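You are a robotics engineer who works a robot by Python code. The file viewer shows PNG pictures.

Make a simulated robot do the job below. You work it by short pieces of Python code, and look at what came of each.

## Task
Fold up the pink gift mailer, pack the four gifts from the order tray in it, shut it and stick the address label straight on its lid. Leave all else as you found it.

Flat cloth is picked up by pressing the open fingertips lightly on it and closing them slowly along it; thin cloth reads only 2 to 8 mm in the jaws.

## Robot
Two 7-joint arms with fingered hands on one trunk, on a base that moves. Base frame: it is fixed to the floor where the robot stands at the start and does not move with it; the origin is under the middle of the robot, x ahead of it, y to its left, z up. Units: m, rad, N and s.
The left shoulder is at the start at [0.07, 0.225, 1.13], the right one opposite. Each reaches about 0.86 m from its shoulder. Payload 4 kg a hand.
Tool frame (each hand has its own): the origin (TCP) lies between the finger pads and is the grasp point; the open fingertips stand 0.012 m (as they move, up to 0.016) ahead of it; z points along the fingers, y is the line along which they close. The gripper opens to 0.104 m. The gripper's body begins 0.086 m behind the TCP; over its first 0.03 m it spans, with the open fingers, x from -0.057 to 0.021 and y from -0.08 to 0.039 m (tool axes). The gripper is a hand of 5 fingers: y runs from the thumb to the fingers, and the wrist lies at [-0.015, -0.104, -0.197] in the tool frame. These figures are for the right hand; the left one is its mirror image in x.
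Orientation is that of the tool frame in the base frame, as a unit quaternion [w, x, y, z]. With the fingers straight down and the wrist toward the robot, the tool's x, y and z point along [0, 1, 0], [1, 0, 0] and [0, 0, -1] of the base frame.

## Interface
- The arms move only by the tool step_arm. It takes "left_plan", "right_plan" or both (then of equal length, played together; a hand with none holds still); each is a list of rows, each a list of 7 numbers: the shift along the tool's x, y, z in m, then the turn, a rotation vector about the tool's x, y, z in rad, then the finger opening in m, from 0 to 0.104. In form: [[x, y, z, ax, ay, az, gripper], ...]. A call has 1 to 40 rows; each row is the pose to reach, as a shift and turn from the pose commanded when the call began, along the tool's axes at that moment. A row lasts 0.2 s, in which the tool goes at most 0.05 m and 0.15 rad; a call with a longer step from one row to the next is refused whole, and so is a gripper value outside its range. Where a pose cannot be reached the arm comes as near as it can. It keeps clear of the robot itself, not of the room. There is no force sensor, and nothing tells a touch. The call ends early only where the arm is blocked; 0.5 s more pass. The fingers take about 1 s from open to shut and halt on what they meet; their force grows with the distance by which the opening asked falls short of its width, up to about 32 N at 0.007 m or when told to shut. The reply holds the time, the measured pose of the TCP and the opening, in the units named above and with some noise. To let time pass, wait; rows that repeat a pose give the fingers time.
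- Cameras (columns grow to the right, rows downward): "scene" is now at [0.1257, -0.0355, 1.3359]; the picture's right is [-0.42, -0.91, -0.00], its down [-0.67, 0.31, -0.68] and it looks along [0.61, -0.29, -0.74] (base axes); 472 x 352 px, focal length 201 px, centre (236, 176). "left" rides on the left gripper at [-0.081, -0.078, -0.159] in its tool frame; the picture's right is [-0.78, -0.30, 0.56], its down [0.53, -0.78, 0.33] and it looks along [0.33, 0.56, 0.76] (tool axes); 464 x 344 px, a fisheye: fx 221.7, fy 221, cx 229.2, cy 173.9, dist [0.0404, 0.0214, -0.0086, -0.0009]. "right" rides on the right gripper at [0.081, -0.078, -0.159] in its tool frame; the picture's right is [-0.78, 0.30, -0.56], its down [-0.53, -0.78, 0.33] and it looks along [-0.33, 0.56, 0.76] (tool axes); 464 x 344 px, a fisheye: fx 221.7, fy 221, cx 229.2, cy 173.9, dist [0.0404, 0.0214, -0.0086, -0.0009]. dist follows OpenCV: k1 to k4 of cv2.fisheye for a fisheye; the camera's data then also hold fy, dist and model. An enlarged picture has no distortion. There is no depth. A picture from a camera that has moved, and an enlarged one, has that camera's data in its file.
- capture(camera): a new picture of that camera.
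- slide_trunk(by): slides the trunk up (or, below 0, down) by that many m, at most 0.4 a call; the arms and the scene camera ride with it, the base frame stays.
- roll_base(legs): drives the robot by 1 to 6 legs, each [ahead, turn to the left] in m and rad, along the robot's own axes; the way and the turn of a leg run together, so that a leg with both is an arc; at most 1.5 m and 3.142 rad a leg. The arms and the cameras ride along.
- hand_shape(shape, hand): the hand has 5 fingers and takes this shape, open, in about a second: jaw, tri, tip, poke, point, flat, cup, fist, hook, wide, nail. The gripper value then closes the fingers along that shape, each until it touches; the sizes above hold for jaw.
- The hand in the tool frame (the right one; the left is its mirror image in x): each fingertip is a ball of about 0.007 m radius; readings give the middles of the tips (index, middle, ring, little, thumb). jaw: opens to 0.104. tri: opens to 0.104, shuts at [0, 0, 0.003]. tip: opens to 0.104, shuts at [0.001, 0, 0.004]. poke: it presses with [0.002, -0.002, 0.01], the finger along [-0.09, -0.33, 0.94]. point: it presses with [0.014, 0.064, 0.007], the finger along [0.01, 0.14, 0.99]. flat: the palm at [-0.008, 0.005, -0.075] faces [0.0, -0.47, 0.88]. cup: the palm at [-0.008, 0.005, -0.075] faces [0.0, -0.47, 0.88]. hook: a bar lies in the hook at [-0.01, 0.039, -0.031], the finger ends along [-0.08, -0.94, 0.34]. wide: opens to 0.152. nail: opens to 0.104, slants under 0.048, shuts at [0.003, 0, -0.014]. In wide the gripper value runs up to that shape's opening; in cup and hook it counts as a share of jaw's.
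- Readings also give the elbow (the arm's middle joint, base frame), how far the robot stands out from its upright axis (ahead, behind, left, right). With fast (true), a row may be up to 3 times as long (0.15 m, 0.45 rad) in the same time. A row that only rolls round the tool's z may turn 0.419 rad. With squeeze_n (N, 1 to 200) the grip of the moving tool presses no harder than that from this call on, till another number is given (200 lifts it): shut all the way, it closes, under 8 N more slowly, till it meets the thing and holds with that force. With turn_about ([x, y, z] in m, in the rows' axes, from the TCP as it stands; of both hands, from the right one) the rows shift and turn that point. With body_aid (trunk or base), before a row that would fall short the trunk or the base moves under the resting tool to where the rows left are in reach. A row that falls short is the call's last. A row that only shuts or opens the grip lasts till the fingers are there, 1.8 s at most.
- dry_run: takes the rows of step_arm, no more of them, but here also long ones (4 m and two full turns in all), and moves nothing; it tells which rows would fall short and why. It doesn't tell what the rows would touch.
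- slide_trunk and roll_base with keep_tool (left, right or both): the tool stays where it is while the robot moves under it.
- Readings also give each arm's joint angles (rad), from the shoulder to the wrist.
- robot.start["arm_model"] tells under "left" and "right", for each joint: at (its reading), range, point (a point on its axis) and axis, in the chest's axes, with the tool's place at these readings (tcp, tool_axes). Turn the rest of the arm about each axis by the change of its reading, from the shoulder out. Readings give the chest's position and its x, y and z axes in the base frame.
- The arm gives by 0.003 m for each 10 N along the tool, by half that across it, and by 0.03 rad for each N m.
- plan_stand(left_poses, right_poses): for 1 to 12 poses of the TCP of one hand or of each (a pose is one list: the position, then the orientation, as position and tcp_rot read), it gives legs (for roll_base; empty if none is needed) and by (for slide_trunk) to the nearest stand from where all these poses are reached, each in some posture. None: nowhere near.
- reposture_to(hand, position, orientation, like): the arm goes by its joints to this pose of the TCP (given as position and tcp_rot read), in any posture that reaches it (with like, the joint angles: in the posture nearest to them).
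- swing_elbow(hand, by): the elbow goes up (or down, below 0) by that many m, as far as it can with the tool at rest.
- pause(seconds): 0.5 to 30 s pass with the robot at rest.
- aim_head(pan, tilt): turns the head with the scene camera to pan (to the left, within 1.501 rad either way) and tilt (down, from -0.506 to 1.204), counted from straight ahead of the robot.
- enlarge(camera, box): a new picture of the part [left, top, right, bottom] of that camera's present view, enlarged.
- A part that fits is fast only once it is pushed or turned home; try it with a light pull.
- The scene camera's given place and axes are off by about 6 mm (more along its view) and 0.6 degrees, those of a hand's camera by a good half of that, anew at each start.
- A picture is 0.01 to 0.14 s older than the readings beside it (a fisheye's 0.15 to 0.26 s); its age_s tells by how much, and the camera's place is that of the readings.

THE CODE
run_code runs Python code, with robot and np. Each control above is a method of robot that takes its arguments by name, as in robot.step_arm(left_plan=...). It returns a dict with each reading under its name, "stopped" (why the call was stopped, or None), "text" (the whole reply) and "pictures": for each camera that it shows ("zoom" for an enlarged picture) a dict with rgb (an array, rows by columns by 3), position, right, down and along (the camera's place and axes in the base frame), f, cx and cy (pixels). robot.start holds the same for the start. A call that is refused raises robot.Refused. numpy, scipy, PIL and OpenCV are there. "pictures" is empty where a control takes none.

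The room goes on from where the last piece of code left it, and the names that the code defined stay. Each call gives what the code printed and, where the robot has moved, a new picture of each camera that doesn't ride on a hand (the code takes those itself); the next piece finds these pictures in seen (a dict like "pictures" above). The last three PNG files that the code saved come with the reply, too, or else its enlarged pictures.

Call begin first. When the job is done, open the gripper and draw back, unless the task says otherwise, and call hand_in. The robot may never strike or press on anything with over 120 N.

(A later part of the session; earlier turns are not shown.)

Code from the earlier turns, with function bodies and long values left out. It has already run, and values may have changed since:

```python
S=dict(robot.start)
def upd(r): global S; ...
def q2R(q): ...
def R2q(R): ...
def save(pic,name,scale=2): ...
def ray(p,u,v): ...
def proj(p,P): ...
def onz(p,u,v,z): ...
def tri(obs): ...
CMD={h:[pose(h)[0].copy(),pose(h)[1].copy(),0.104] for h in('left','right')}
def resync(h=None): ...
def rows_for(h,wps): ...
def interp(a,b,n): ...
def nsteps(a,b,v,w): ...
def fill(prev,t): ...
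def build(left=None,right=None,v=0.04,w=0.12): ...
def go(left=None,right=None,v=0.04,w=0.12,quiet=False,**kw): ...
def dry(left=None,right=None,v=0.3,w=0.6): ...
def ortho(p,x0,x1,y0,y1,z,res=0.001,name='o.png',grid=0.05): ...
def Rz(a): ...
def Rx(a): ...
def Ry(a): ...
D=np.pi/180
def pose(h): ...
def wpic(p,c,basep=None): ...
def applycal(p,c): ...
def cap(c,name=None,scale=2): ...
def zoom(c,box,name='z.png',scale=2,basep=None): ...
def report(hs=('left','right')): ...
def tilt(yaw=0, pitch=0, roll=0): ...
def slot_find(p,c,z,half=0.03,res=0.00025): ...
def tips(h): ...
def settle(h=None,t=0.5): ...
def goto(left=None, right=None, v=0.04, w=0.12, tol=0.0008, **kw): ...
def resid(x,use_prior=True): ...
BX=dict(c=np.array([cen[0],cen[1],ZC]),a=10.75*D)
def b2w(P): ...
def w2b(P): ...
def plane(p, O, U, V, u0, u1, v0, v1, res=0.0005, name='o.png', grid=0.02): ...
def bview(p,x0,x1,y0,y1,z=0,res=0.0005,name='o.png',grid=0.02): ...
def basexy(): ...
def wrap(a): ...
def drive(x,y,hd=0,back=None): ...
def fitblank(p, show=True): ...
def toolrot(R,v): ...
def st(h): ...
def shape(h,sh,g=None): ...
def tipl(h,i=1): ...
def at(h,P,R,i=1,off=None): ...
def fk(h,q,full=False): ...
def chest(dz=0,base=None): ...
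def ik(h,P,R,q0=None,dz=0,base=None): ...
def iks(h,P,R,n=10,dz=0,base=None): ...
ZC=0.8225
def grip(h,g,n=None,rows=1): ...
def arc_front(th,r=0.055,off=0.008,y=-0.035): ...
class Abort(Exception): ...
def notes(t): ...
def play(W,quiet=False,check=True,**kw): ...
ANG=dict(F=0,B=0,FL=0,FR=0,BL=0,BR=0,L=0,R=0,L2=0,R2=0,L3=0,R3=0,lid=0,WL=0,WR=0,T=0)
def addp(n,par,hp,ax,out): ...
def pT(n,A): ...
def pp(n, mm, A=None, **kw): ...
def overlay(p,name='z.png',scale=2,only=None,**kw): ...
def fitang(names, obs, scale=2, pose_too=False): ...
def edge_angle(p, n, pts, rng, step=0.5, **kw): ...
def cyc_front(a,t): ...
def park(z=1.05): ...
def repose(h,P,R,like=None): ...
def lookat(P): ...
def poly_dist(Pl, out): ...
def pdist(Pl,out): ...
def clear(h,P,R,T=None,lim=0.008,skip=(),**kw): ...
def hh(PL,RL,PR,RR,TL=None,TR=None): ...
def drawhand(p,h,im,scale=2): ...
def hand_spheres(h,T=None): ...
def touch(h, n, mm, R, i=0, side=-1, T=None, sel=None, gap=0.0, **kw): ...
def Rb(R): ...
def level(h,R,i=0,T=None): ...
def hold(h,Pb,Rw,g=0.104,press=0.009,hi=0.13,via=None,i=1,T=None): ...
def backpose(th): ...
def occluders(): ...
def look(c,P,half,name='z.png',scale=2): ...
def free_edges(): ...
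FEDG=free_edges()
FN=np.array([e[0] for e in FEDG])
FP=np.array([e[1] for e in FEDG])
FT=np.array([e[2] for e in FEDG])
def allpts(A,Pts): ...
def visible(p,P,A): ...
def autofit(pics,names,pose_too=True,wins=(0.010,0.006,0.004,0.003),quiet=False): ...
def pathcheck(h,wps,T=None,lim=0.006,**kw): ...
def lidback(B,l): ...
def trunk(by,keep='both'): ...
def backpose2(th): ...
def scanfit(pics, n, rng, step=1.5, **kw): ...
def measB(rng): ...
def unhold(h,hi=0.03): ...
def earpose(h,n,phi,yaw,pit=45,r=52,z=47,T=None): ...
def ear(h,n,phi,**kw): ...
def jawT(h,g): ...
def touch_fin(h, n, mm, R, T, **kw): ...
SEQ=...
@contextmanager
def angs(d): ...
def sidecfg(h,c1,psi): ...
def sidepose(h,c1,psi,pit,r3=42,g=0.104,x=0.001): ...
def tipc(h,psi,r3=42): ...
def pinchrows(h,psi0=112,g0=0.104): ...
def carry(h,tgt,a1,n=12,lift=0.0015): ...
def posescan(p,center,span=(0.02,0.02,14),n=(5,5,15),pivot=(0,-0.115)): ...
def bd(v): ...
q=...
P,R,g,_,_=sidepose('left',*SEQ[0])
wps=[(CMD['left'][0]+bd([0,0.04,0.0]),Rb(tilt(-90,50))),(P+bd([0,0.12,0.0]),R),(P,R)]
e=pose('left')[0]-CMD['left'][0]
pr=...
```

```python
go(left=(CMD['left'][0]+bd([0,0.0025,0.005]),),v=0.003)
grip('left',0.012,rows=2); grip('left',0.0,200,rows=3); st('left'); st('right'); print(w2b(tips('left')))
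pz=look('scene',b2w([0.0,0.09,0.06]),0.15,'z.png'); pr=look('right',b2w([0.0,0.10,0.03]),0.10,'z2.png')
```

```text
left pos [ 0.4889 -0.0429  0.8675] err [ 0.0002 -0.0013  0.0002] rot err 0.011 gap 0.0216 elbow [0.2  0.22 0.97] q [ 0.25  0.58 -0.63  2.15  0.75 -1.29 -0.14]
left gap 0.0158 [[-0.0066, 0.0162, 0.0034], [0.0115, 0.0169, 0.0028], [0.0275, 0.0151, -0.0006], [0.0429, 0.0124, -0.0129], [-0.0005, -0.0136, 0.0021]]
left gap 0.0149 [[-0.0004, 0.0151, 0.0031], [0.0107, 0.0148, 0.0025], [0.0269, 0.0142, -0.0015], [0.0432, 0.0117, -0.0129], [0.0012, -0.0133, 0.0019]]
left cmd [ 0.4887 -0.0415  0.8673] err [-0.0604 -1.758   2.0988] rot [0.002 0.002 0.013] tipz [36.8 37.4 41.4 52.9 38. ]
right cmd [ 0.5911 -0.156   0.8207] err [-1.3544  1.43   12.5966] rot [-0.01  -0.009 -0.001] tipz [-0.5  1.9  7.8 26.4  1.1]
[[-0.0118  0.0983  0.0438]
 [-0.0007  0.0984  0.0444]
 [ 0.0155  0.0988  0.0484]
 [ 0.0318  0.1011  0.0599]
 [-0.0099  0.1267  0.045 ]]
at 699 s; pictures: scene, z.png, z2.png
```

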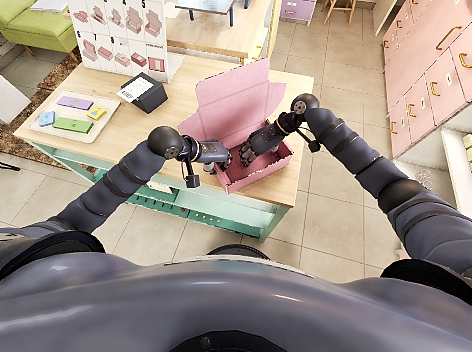

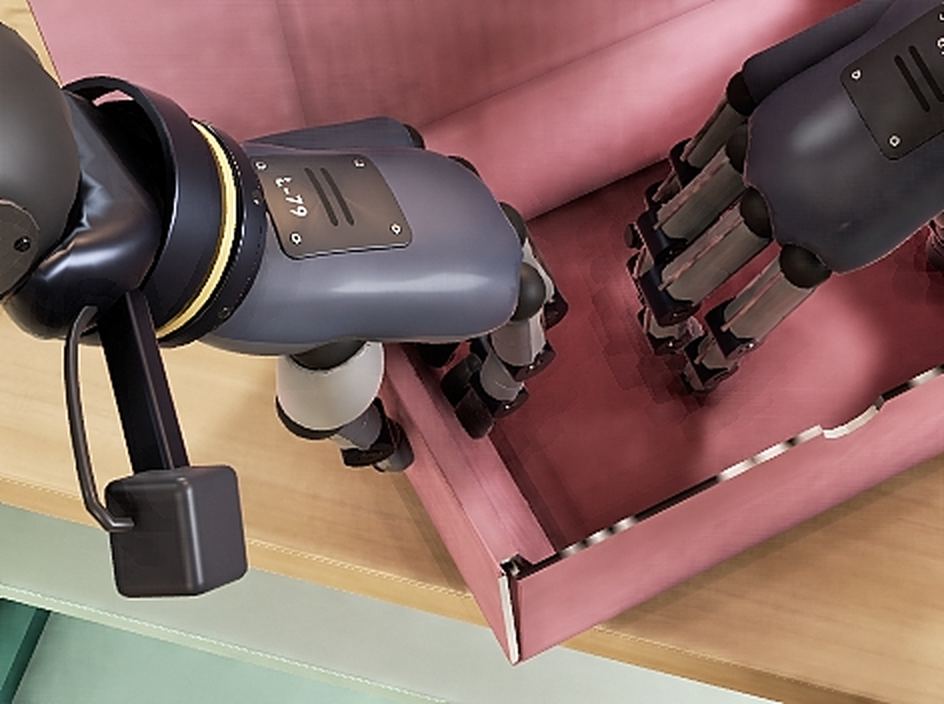

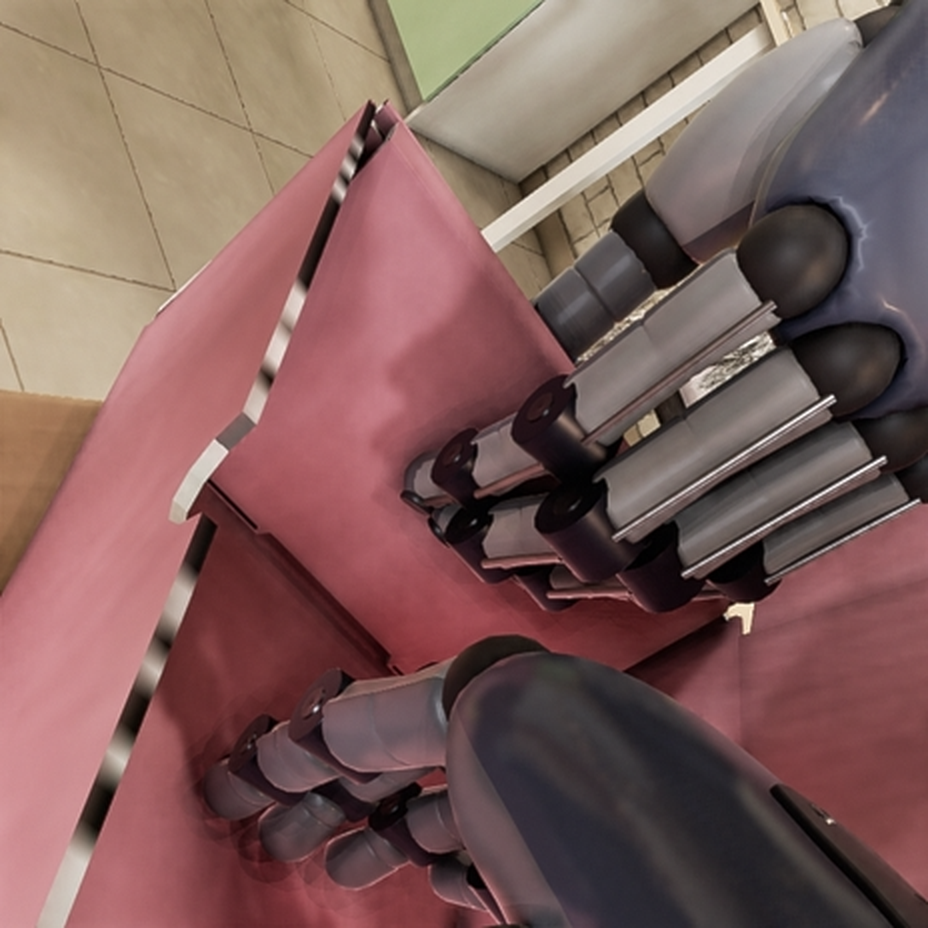

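```python
resync('left'); grip('left',0.024,rows=2); print(w2b(tips('left')))
go(left=(CMD['left'][0]+bd([0,-0.001,-0.018]),),v=0.003); print(w2b(tips('left')),S['left_finger_gap'])
resync('left'); go(left=(CMD['left'][0]+bd([0,0.002,0.002]),None,0.014),quiet=True)
grip('left',0.0,200,rows=3); st('left'); print(w2b(tips('left')))
pz=look('scene',b2w([0.0,0.09,0.06]),0.15,'z.png'); pr=look('right',b2w([0.0,0.10,0.03]),0.10,'z2.png')
```

```text
left gap 0.0253 [[-0.0048, 0.0185, 0.0031], [0.0107, 0.0188, 0.0039], [0.0272, 0.0193, -0.0002], [0.0422, 0.0213, -0.0123], [0.0002, -0.0197, 0.0033]]
[[-0.0147  0.0966  0.0429]
 [ 0.0008  0.0962  0.0422]
 [ 0.0173  0.0955  0.0463]
 [ 0.0323  0.0934  0.0584]
 [-0.0094  0.1347  0.0429]]
left pos [ 0.4902 -0.0441  0.8515] err [ 0.0009 -0.0001  0.0001] rot err 0.009 gap 0.0261 elbow [0.19 0.22 0.97] q [ 0.23  0.57 -0.65  2.12  0.73 -1.25 -0.17]
[[-0.0162  0.0917  0.0245]
 [-0.0001  0.0928  0.0252]
 [ 0.0164  0.0922  0.0294]
 [ 0.0313  0.0901  0.0417]
 [-0.0103  0.1314  0.0257]] 0.0261
left gap 0.0131 [[-0.0047, 0.011, 0.0025], [0.0116, 0.0115, 0.0021], [0.0269, 0.0122, -0.0011], [0.0414, 0.013, -0.013], [-0.0007, -0.0064, 0.0]]
left cmd [ 0.4888 -0.0427  0.8535] err [-2.3084  5.2041 -3.1   ] rot [ 0.009 -0.004  0.002] tipz [18.3 18.8 22.  34.  20.9]
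[[-0.0136  0.1082  0.0253]
 [ 0.0027  0.1075  0.0258]
 [ 0.018   0.1066  0.029 ]
 [ 0.0324  0.1056  0.041 ]
 [-0.0095  0.1255  0.0279]]
at 704 s; pictures: scene, z.png, z2.png
```

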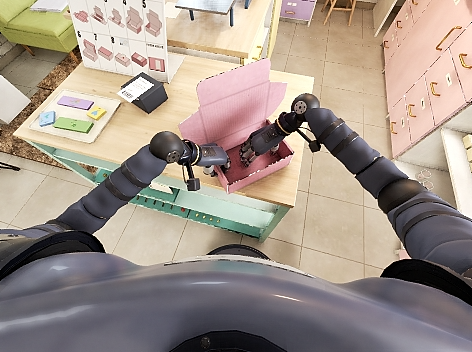

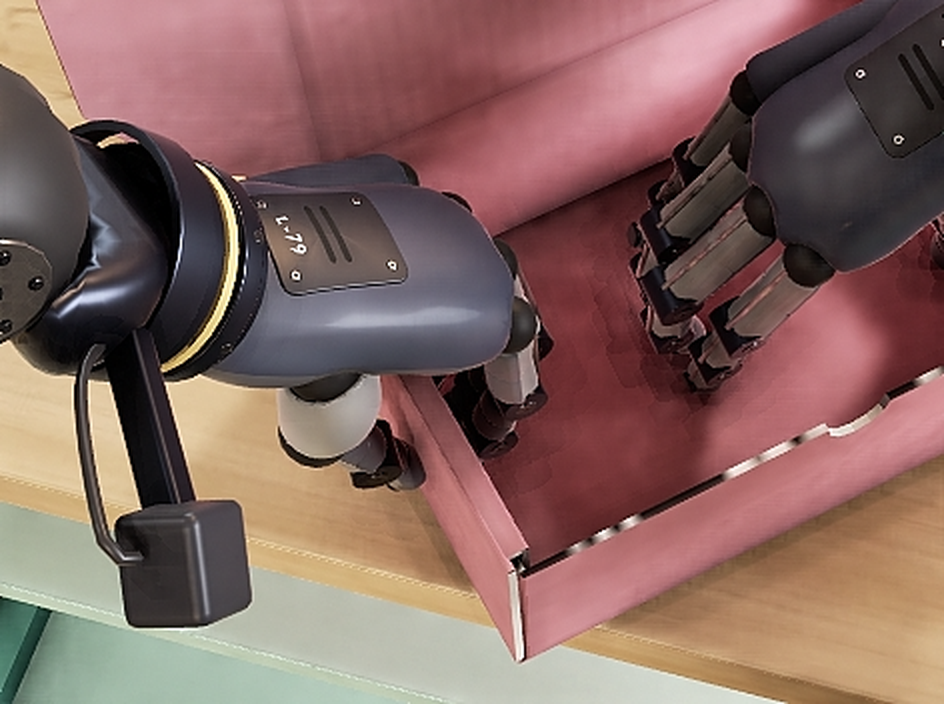

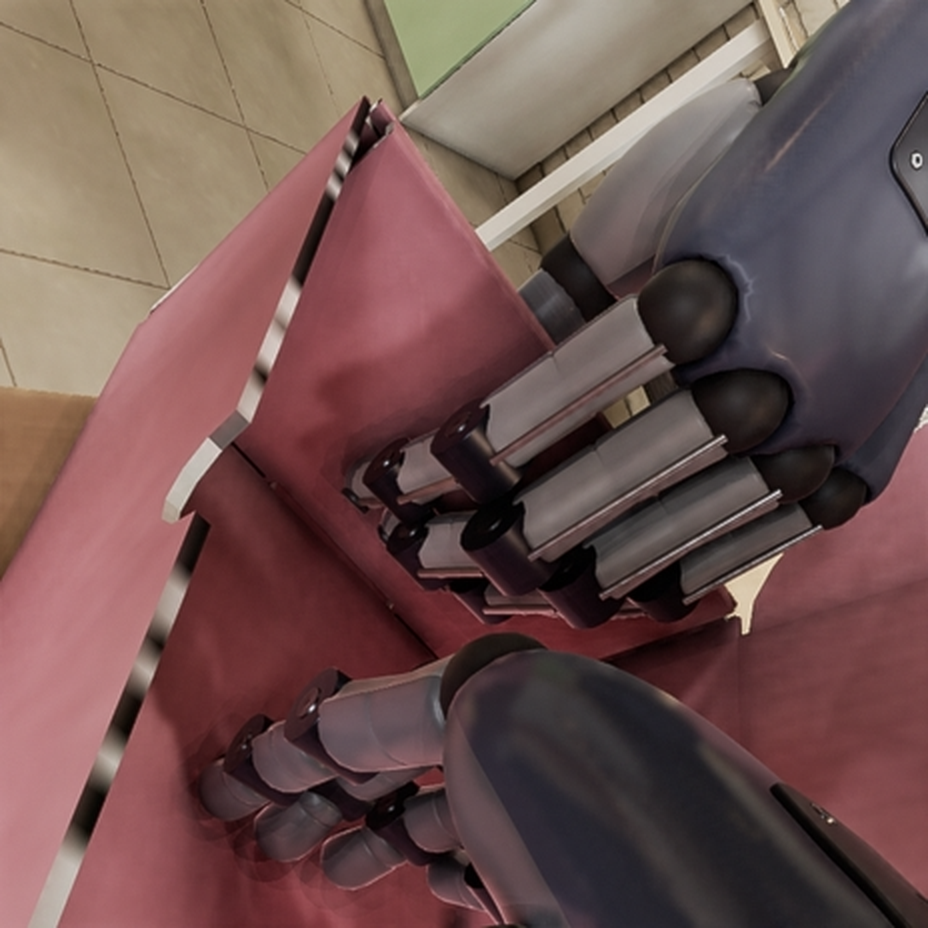

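```python
resync('left'); upd(robot.pause(seconds=3))
grip('left',0.03,rows=2); grip('left',0.05,rows=2)
go(left=(CMD['left'][0]+[0,0,0.09],),v=0.02); resync('left')
ANG.update(L=90,L2=90,L3=90)
unhold('right',0.11)
pr=look('right',b2w([0.0,0.11,0.02]),0.09,'z1.png')
go(right=(CMD['right'][0]+bd([-0.05,-0.12,0.03]),),quiet=True)
pl=look('left',b2w([0.0,-0.11,0.02]),0.09,'z2.png')
pz=look('scene',b2w([0.0,0.0,0.07]),0.22,None); autofit([pz],['F','B','lid'],wins=(0.006,0.004)); overlay(pz)
```

```text
left gap 0.0283 [[-0.0056, 0.0207, 0.0041], [0.0114, 0.0222, 0.0041], [0.0269, 0.0228, 0.0002], [0.0423, 0.0243, -0.0136], [0.0003, -0.023, 0.0027]]
left gap 0.0471 [[-0.0061, 0.0325, 0.0035], [0.0116, 0.0316, 0.0047], [0.0274, 0.0316, 0.0], [0.0429, 0.0337, -0.0118], [-0.0007, -0.0334, 0.0033]]
left pos [ 0.4859 -0.0395  0.9414] err [-0.0005 -0.0021  0.001 ] rot err 0.005 gap 0.0472 elbow [0.23 0.22 0.98] q [ 0.38  0.57 -0.57  2.28  0.85 -1.5  -0.03]
{'F': 89.1, 'B': 89.0, 'lid': -1.7} [ 0.5708 -0.118 ] 43.51 n 138 med 0.79
at 716 s; pictures: scene, z1.png, z2.png, z.png
```

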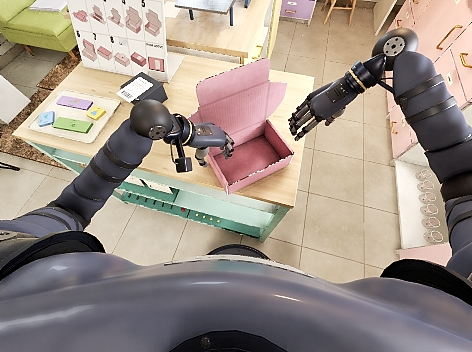

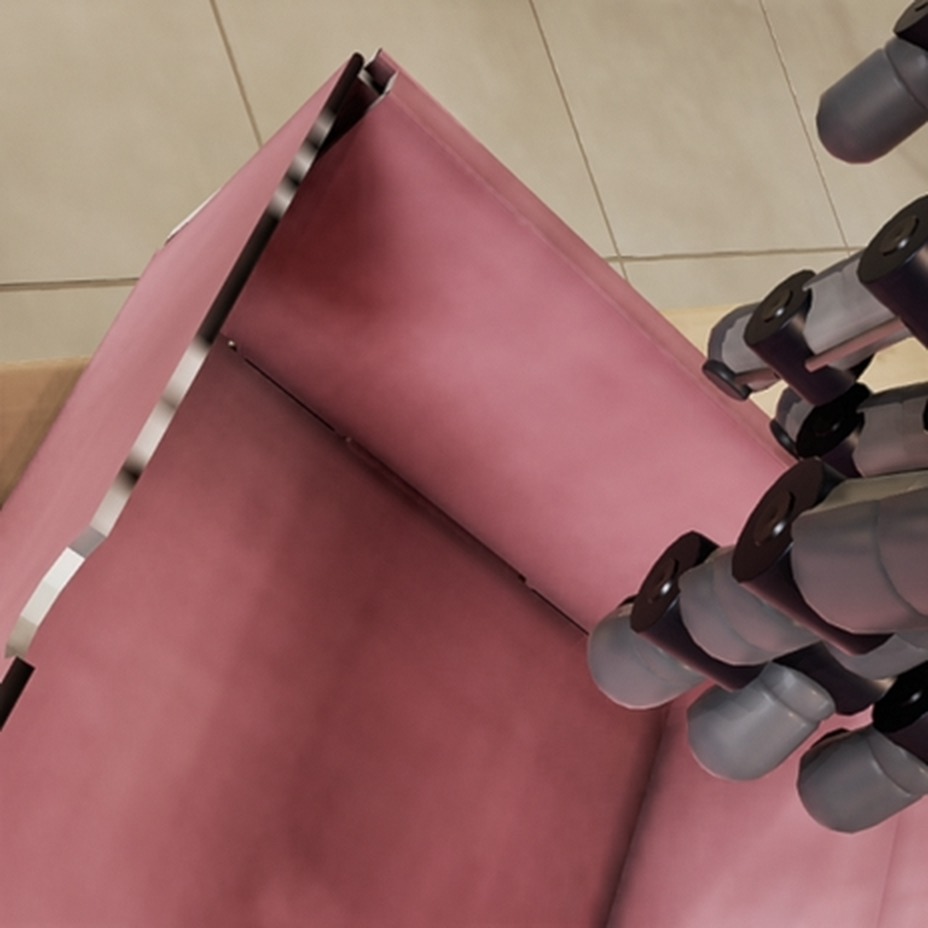

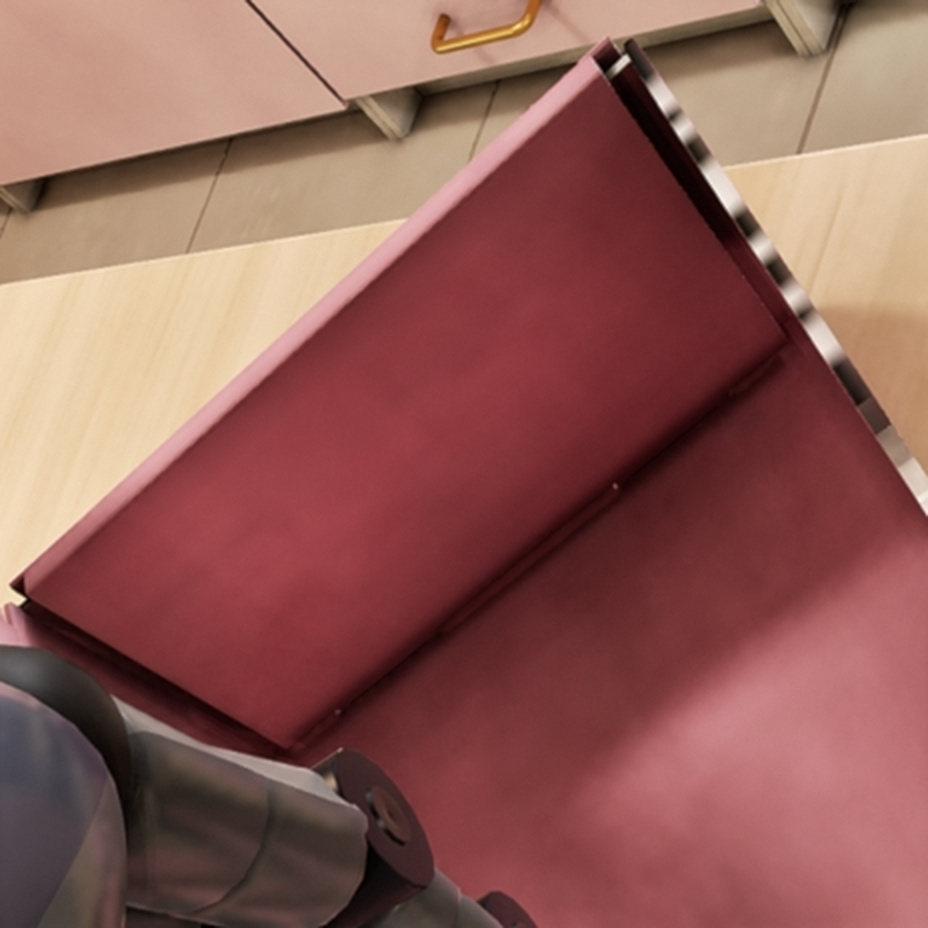

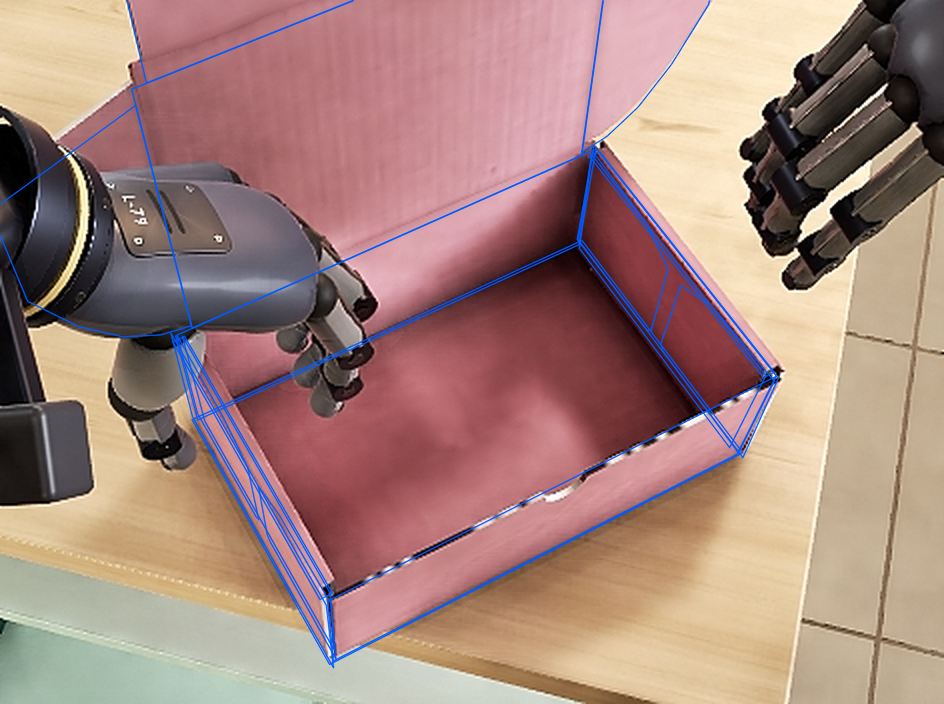

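```python
ANG['lid']=-2
PgL=b2w([-0.012,0.1148,0.055]); PgR=b2w([-0.012,-0.1148,0.055]); RgL=Rb(tilt(-90,0)); RgR=Rb(tilt(90,0))
goto(left=(PgL+[0,0,0.05],RgL,0.04),right=(PgR+[0,0,0.05],RgR,0.04))
goto(left=(PgL,RgL,0.04),right=(PgR,RgR,0.04),v=0.015)
tgt=np.array([0.60,-0.06,ZC]); a1=0*D
Wl,Wr=carry('left',tgt,a1,lift=0.0005),carry('right',tgt,a1,lift=0.0005)
dry(left=Wl,right=Wr,v=0.04,w=0.12)
```

```text
left pos [ 0.4843 -0.0438  0.9266] err [ 0.0013 -0.0008 -0.0009] rot err 0.011 gap 0.0401 elbow [0.21 0.23 0.98] q [ 0.33  0.57 -0.58  2.28  0.8  -1.45 -0.03]
right pos [ 0.6409 -0.2098  0.9271] err [-0.0003 -0.0002 -0.0004] rot err 0.003 gap 0.0397 elbow [ 0.5  -0.48  1.07] q [ 0.95  0.44 -0.86  1.32  1.58 -1.71 -1.43]
left pos [ 0.4828 -0.0403  0.8778] err [-0.0003  0.0027  0.0003] rot err 0.004 gap 0.0401 elbow [0.19 0.23 0.97] q [ 0.24  0.59 -0.62  2.21  0.74 -1.32 -0.1 ]
right pos [ 0.6402 -0.2094  0.877 ] err [-0.0009  0.0002 -0.0005] rot err 0.007 gap 0.0397 elbow [ 0.49 -0.48  1.06] q [ 0.9   0.42 -0.89  1.25  1.53 -1.65 -1.51]
every row is in reach
left fingertips at the last pose, as now bent (base frame): [[0.559, -0.162, 0.874], [0.575, -0.168, 0.874], [0.59, -0.174, 0.878], [0.604, -0.181, 0.89], [0.583, -0.112, 0.875]]
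right fingertips at the last pose, as now bent (base frame): [[0.502, -0.329, 0.873], [0.518, -0.334, 0.873], [0.533, -0.338, 0.876], [0.549, -0.342, 0.889], [0.49, -0.382, 0.874]]
at 721 s; pictures: scene
```

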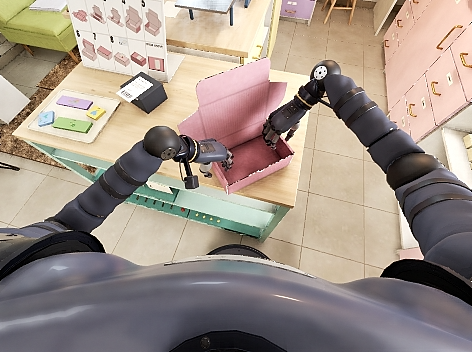

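```python
def grip2(g,n=None,rows=1):
    kw={} if n is None else {'squeeze_n':n}
    play({h:[(CMD[h][0].copy(),CMD[h][1].copy(),g)]*rows for h in('left','right')},quiet=True,**kw); print(S['left_finger_gap'],S['right_finger_gap'])
resync(); grip2(0.02); grip2(0.0,8,2)
go(left=carry('left',tgt,a1,lift=0.0005),right=carry('right',tgt,a1,lift=0.0005),v=0.01,w=0.04)
grip2(0.04,200,2)
go(left=(CMD['left'][0]+[0,0,0.06],),right=(CMD['right'][0]+[0,0,0.06],),v=0.02)
BX['c']=tgt.copy(); BX['a']=a1
go(left=(CMD['left'][0]+[-0.08,0.12,0.05],tilt(-60,5)),right=(CMD['right'][0]+[-0.08,-0.12,0.05],tilt(60,5))); resync()
pz=look('scene',b2w([0.02,0.0,0.1]),0.26,None); autofit([pz],['F','B','lid','T'],wins=(0.008,0.006,0.004)); overlay(pz)
```

```text
0.0184 0.0206
0.0072 0.0061
left pos [0.5902 0.0557 0.8779] err [ 0.0005 -0.0013  0.0001] rot err 0.008 gap 0.0062 elbow [0.31 0.24 1.03] q [ 0.71  0.56 -0.66  1.45  1.43 -1.54 -1.23]
right pos [ 0.5878 -0.1734  0.8777] err [0.0003 0.0006 0.0007] rot err 0.006 gap 0.0057 elbow [ 0.43 -0.53  1.01] q [ 0.62  0.55 -0.81  1.78  1.18 -1.26 -0.57]
0.0401 0.0382
left pos [0.59   0.0542 0.9376] err [ 0.0003 -0.0027 -0.0002] rot err 0.002 gap 0.0401 elbow [0.32 0.24 1.05] q [ 0.78  0.57 -0.63  1.53  1.48 -1.63 -1.12]
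right pos [ 0.5868 -0.1733  0.9374] err [-0.0007  0.0007  0.0004] rot err 0.006 gap 0.0382 elbow [ 0.45 -0.53  1.03] q [ 0.71  0.56 -0.78  1.87  1.23 -1.37 -0.48]
left pos [0.5086 0.1777 0.9878] err [-0.0011  0.0007  0.    ] rot err 0.006 gap 0.0401 elbow [0.17 0.33 1.08] q [ 0.35  1.03 -0.2   1.88  1.66 -1.39 -0.81]
right pos [ 0.5058 -0.2936  0.9854] err [-0.0016  0.0004 -0.0016] rot err 0.005 gap 0.0382 elbow [ 0.33 -0.68  1.09] q [ 0.23  1.1  -0.38  2.49  1.08 -1.12  0.15]
{'F': 84.3, 'B': 90.3, 'lid': -3.9, 'T': -9.6} [ 0.606  -0.0608] -0.95 n 170 med 0.57
at 734 s; pictures: scene, z.png
```

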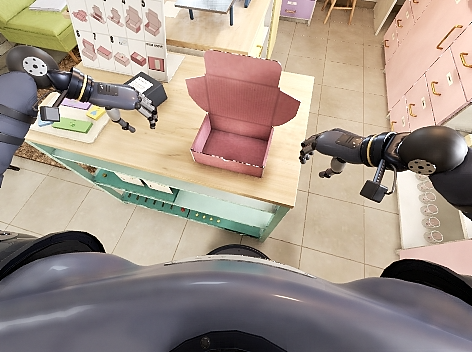

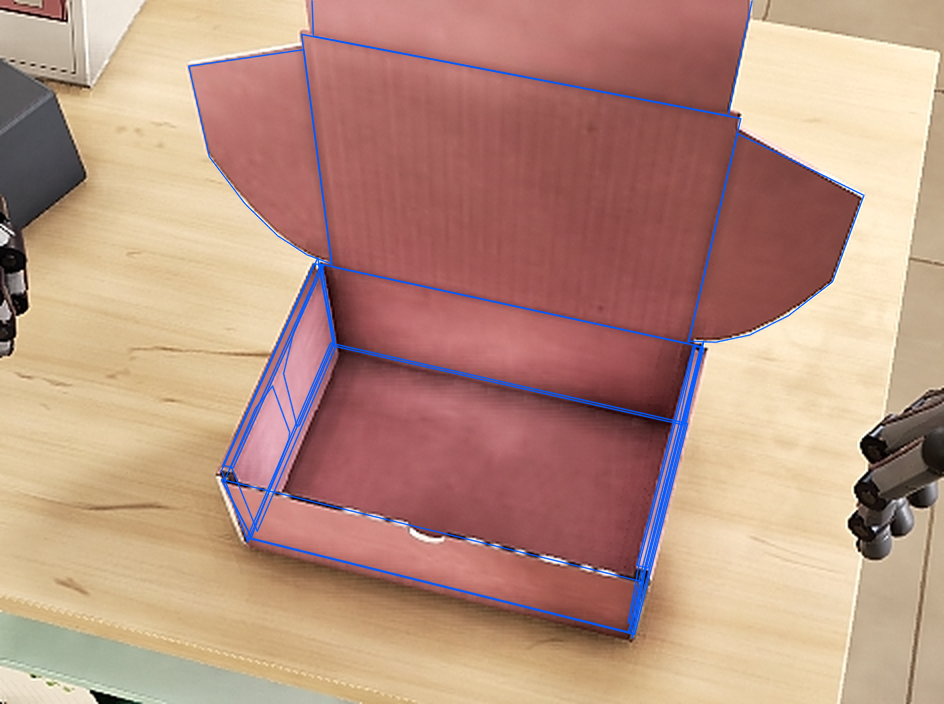

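```python
def set_edges(extra=()):
    global FEDG,FN,FP,FT
    E=[e for e in free_edges() if e[0] in('lid','T','WL','WR','F')]
    for y in np.arange(-110,111,7.): E.append(('base',np.array([-77.5,y,-2.]),np.array([0,1.,0])))
    for s,n in((1,'L'),(-1,'R')):
        for x in np.arange(-70,71,7.):
            E.append(('base',np.array([x,s*119.,-2.]),np.array([1.,0,0]))); E.append((n,np.array([x,s*195.,-2.]),np.array([1.,0,0])))
        for y in np.arange(124,192,7.): E.append((n,np.array([-78,s*y,-2.]),np.array([0,1.,0])))
    FEDG=E; FN=np.array([e[0] for e in E]); FP=np.array([e[1] for e in E]); FT=np.array([e[2] for e in E])
set_edges(); ANG.update(F=88,B=88,lid=-2,T=-2); BX['c'][0]=0.602
autofit([pz],['F','B','lid'],wins=(0.006,0.004))
go(left=(CMD['left'][0]+[0,0,0.15],),right=(CMD['right'][0]+[0.06,-0.03,0.15],),quiet=True); resync()
trunk(0.04,None); resync(); park(1.2)
```

```text
{'F': 85.7, 'B': 89.1, 'lid': -2.8} [ 0.6045 -0.0611] -0.87 n 215 med 0.57
None [] [0.0445, -0.2214, 1.2807]
left pos [0.5092 0.1735 1.1793] err [-0.0013  0.0005  0.0404] rot err 0.0 gap 0.0401 elbow [0.22 0.34 1.17] q [ 0.79  1.03 -0.22  1.86  1.8  -1.66 -0.56]
right pos [ 0.5699 -0.3238  1.1772] err [0.0007 0.     0.0401] rot err 0.002 gap 0.0382 elbow [ 0.41 -0.66  1.18] q [ 0.8   1.06 -0.32  2.26  1.54 -1.48  0.1 ]
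left pos [0.5214 0.0815 1.2   ] err [0.001  0.0017 0.    ] rot err 0.01 gap 0.0401 elbow [0.26 0.33 1.18] q [ 0.93  0.96 -0.4   2.35  1.2  -1.6   0.6 ]
right pos [ 0.5919 -0.3125  1.1988] err [-0.0003  0.0012 -0.0012] rot err 0.004 gap 0.0382 elbow [ 0.43 -0.64  1.18] q [ 0.93  1.   -0.41  2.35  1.22 -1.57  0.6 ]
at 740 s; pictures: scene
```

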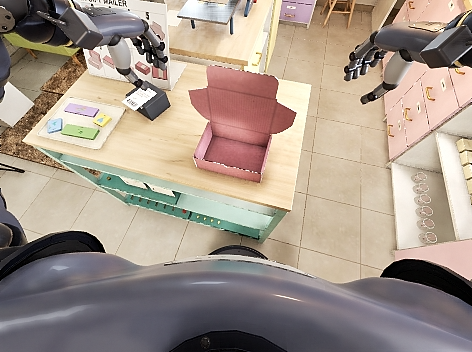

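```python
trunk(0.07,None); resync()
drive(0.10,0.13,0,back=False)
lookat([0.6,0.56,0.82])
pg=look('scene',[0.6,0.57,0.83],0.17,'z.png')
ortho(pg,0.44,0.76,0.40,0.76,0.84,res=0.00035,grid=0.02)
```

```text
None [] [0.0447, -0.2218, 1.3499]
left pos [0.5201 0.0816 1.2711] err [-0.0003  0.0018  0.0711] rot err 0.009 gap 0.0401 elbow [0.26 0.33 1.25] q [ 0.93  0.96 -0.41  2.35  1.2  -1.6   0.6 ]
right pos [ 0.5914 -0.3141  1.2679] err [-0.0008 -0.0004  0.0679] rot err 0.004 gap 0.0382 elbow [ 0.43 -0.65  1.25] q [ 0.93  1.   -0.42  2.35  1.22 -1.57  0.6 ]
base None [ 0.1076  0.1335 -0.0124]
at 753 s; pictures: scene, z.png, o.png
```

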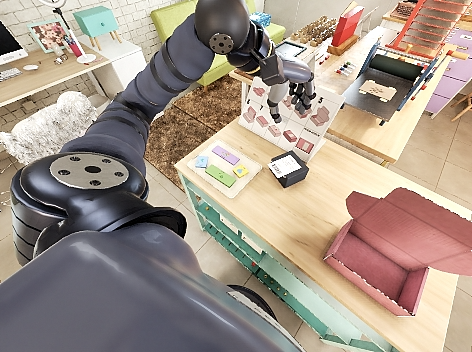

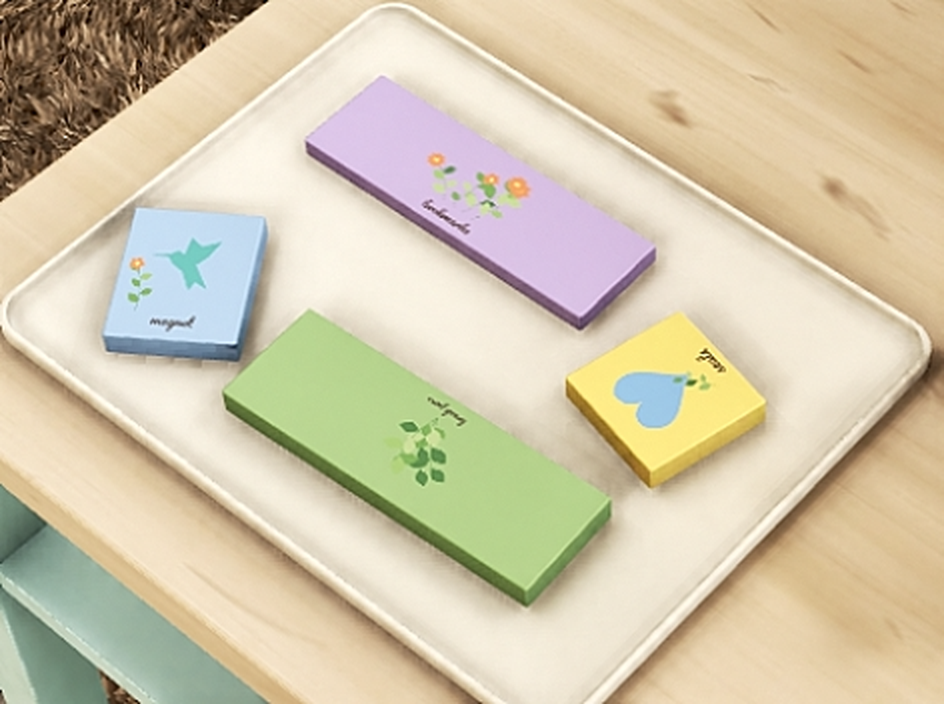

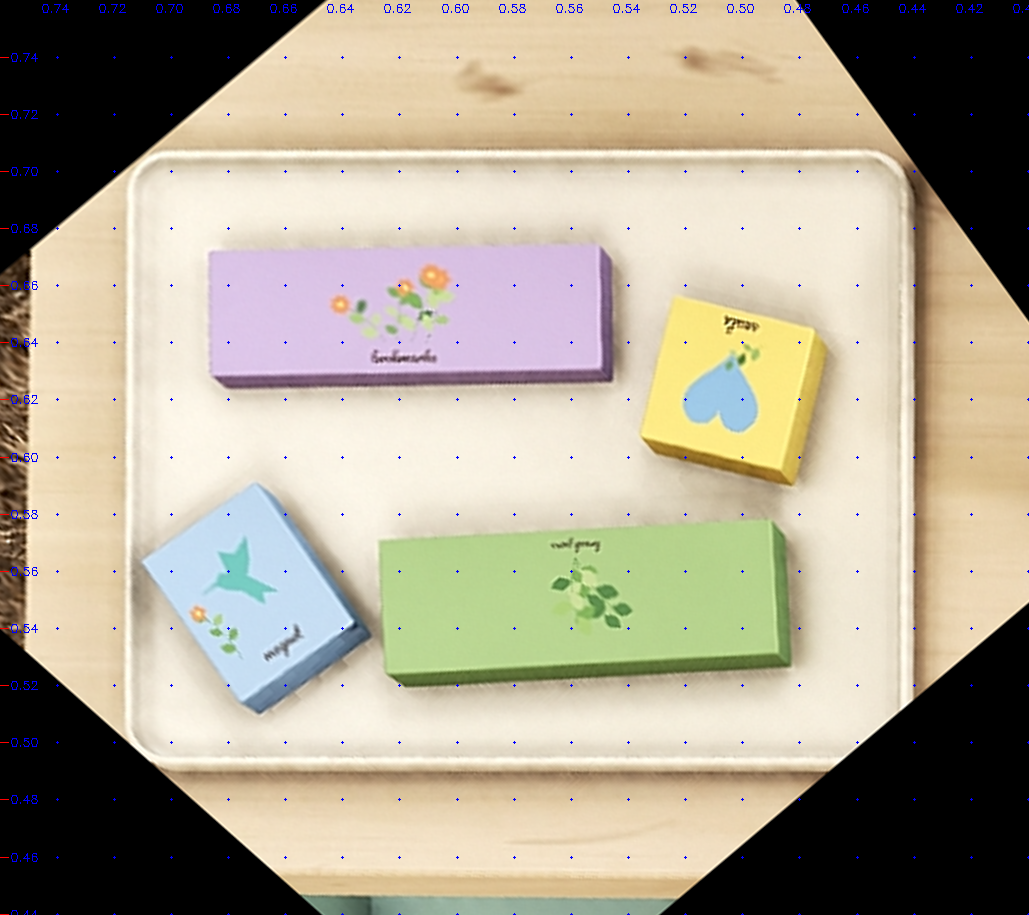

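```python
goto(right=([0.42,-0.20,1.22],tilt(10,10)),left=([0.52,0.44,1.2],tilt(-10,5),0.08))
trunk(-0.15,None); resync()
goto(left=([0.56,0.52,0.95],tilt(0,0),0.104))
pl=look('left',[0.60,0.58,0.83],0.13,'z1.png')
ortho(pl,0.44,0.76,0.40,0.76,0.84,res=0.00035,grid=0.02)
```

```text
Traceback (most recent call last):
  File "code88", line 2, in <module>
    goto(right=([0.42,-0.20,1.22],tilt(10,10)),left=([0.52,0.44,1.2],tilt(-10,5),0.08))
    ~~~~^^^^^^^^^^^^^^^^^^^^^^^^^^^^^^^^^^^^^^^^^^^^^^^^^^^^^^^^^^^^^^^^^^^^^^^^^^^^^^^
  File "code12", line 8, in goto
    ok=go(left,right,v,w,quiet=True,**kw)
  File "code4", line 48, in go
    return play(build(left,right,v,w),quiet,**kw)
  File "code31", line 11, in play
    if 'every row is in reach' not in d['text']: raise Abort('DRY: '+str(notes(d['text'])))
                                                 ^^^^^^^^^^^^^^^^^^^^^^^^^^^^^^^^^^^^^^^^^^
Abort: DRY: ['right hand would fall short: row 2, 3, 4, 5 (row 2: joint 4 at its end (1 is at the shoulder); short by 0.006 m and 0.0 rad; the last pose is in reach with the trunk moved by -0.15 m; with body_aid the robot looks for a place from which the rows are in reach)']
at 753 s; pictures: scene
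```

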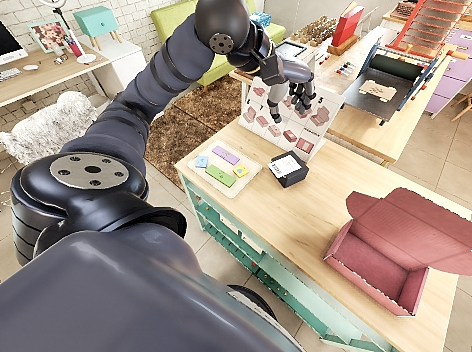

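```python
goto(right=([0.47,-0.36,1.22],tilt(10,10)),left=([0.56,0.46,1.2],tilt(-10,5),0.08))
trunk(-0.15,None); resync()
goto(left=([0.56,0.52,0.95],tilt(0,0),0.104))
pl=look('left',[0.60,0.58,0.83],0.13,'z1.png')
ortho(pl,0.44,0.76,0.40,0.76,0.84,res=0.00035,grid=0.02)
```

```text
left pos [0.5604 0.46   1.1997] err [ 0.0004 -0.     -0.0003] rot err 0.003 gap 0.0793 elbow [0.21 0.68 1.28] q [ 0.12  1.35  0.14  2.29  1.19 -1.27  0.55]
right pos [ 0.4695 -0.3585  1.222 ] err [-0.0005  0.0015  0.002 ] rot err 0.001 gap 0.0382 elbow [ 0.15 -0.36  1.15] q [-0.17  0.88  1.01  2.12  1.35 -1.7  -0.17]
None [] [0.1438, 0.0898, 1.1997]
left pos [0.5596 0.4615 1.0522] err [-0.0004  0.0015 -0.1478] rot err 0.005 gap 0.0793 elbow [0.21 0.68 1.13] q [ 0.14  1.35  0.13  2.29  1.2  -1.28  0.55]
right pos [ 0.4701 -0.3593  1.0715] err [ 0.0001  0.0007 -0.1485] rot err 0.001 gap 0.0382 elbow [ 0.15 -0.36  1.  ] q [-0.17  0.88  1.01  2.12  1.36 -1.7  -0.17]
left pos [0.5611 0.5195 0.9502] err [ 0.0011 -0.0005  0.0002] rot err 0.004 gap 0.0994 elbow [0.18 0.66 1.08] q [-0.16  1.18  0.22  2.18  0.96 -1.26  0.51]
at 760 s; pictures: scene, z1.png, o.png
```

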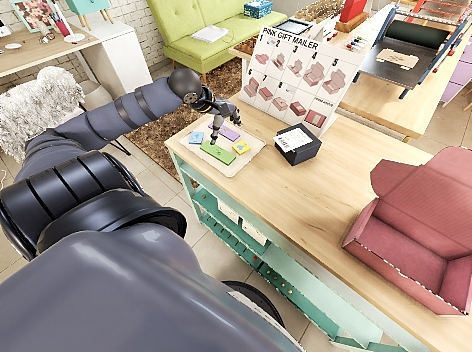

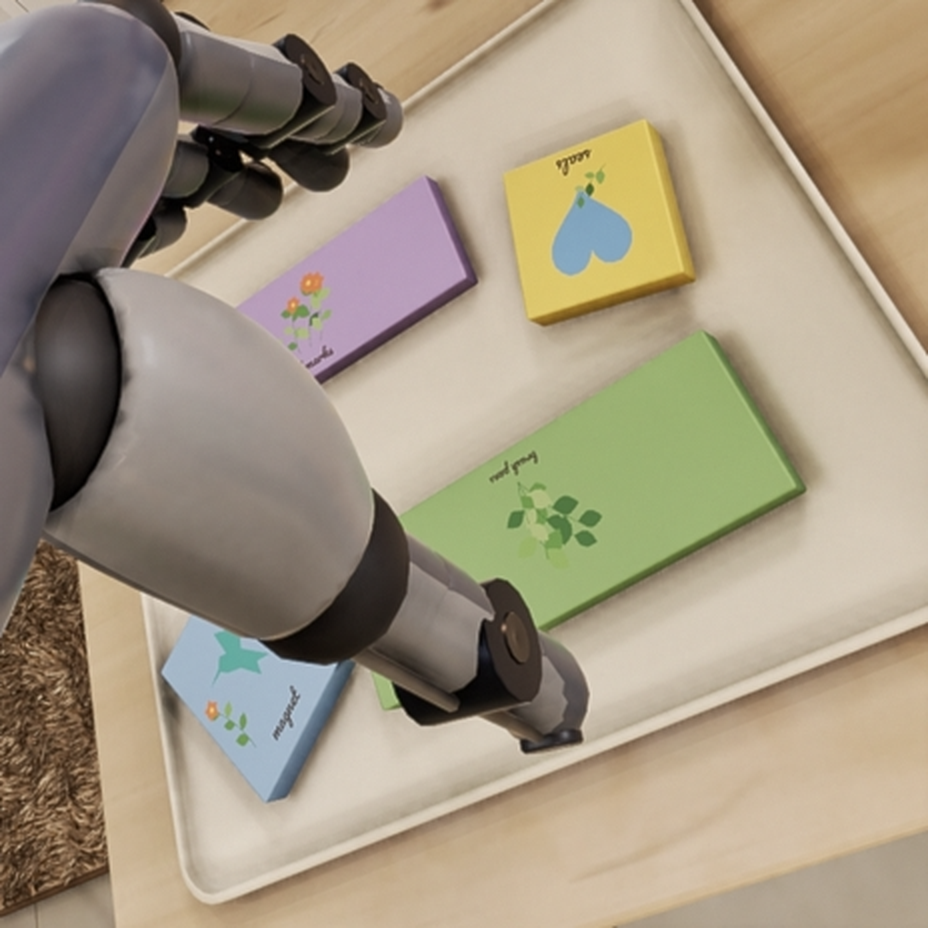

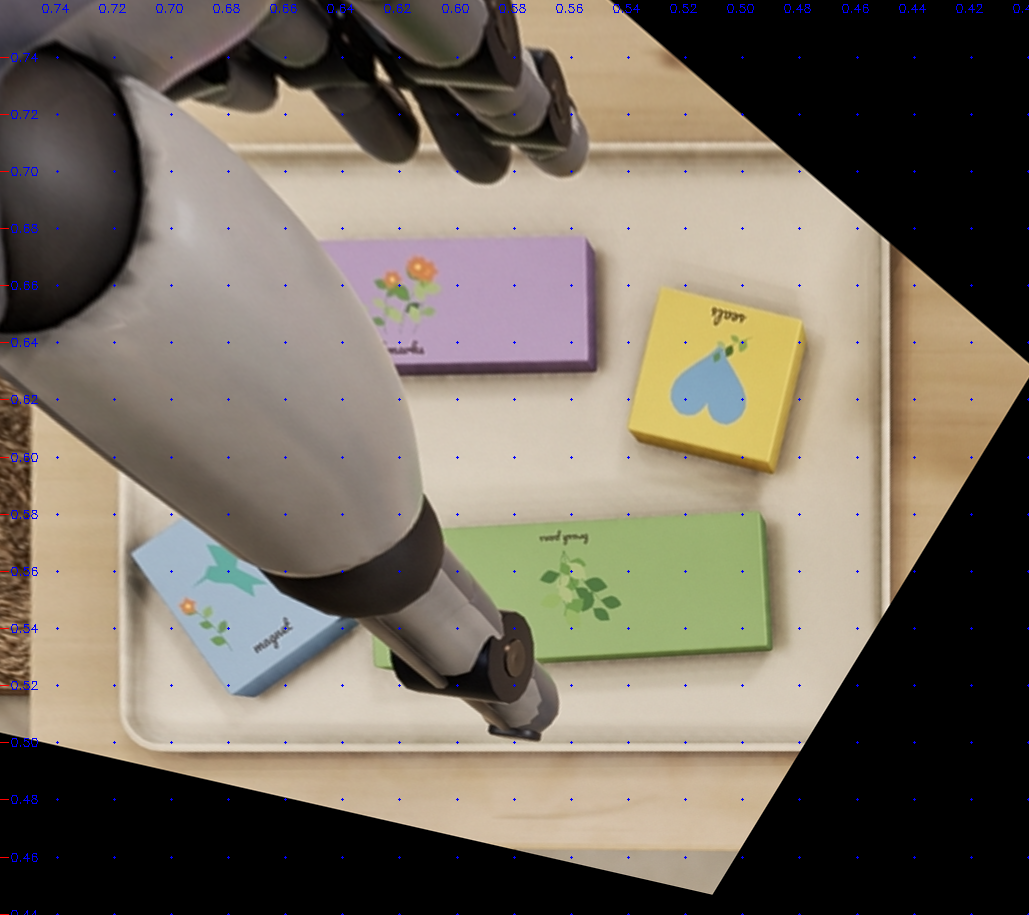

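```python
pl1=pl
goto(left=([0.50,0.62,0.95],tilt(-35,10),0.104))
pl2=look('left',[0.60,0.58,0.83],0.14,'z1.png')
ortho(pl2,0.44,0.76,0.40,0.76,0.84,res=0.00035,grid=0.02)
```

```text
left pos [0.5009 0.6225 0.9503] err [0.0009 0.0025 0.0003] rot err 0.007 gap 0.0994 elbow [0.11 0.63 1.03] q [-0.47  0.94  0.81  1.83  1.65 -1.33 -0.78]
at 762 s; pictures: scene, z1.png, o.png
```

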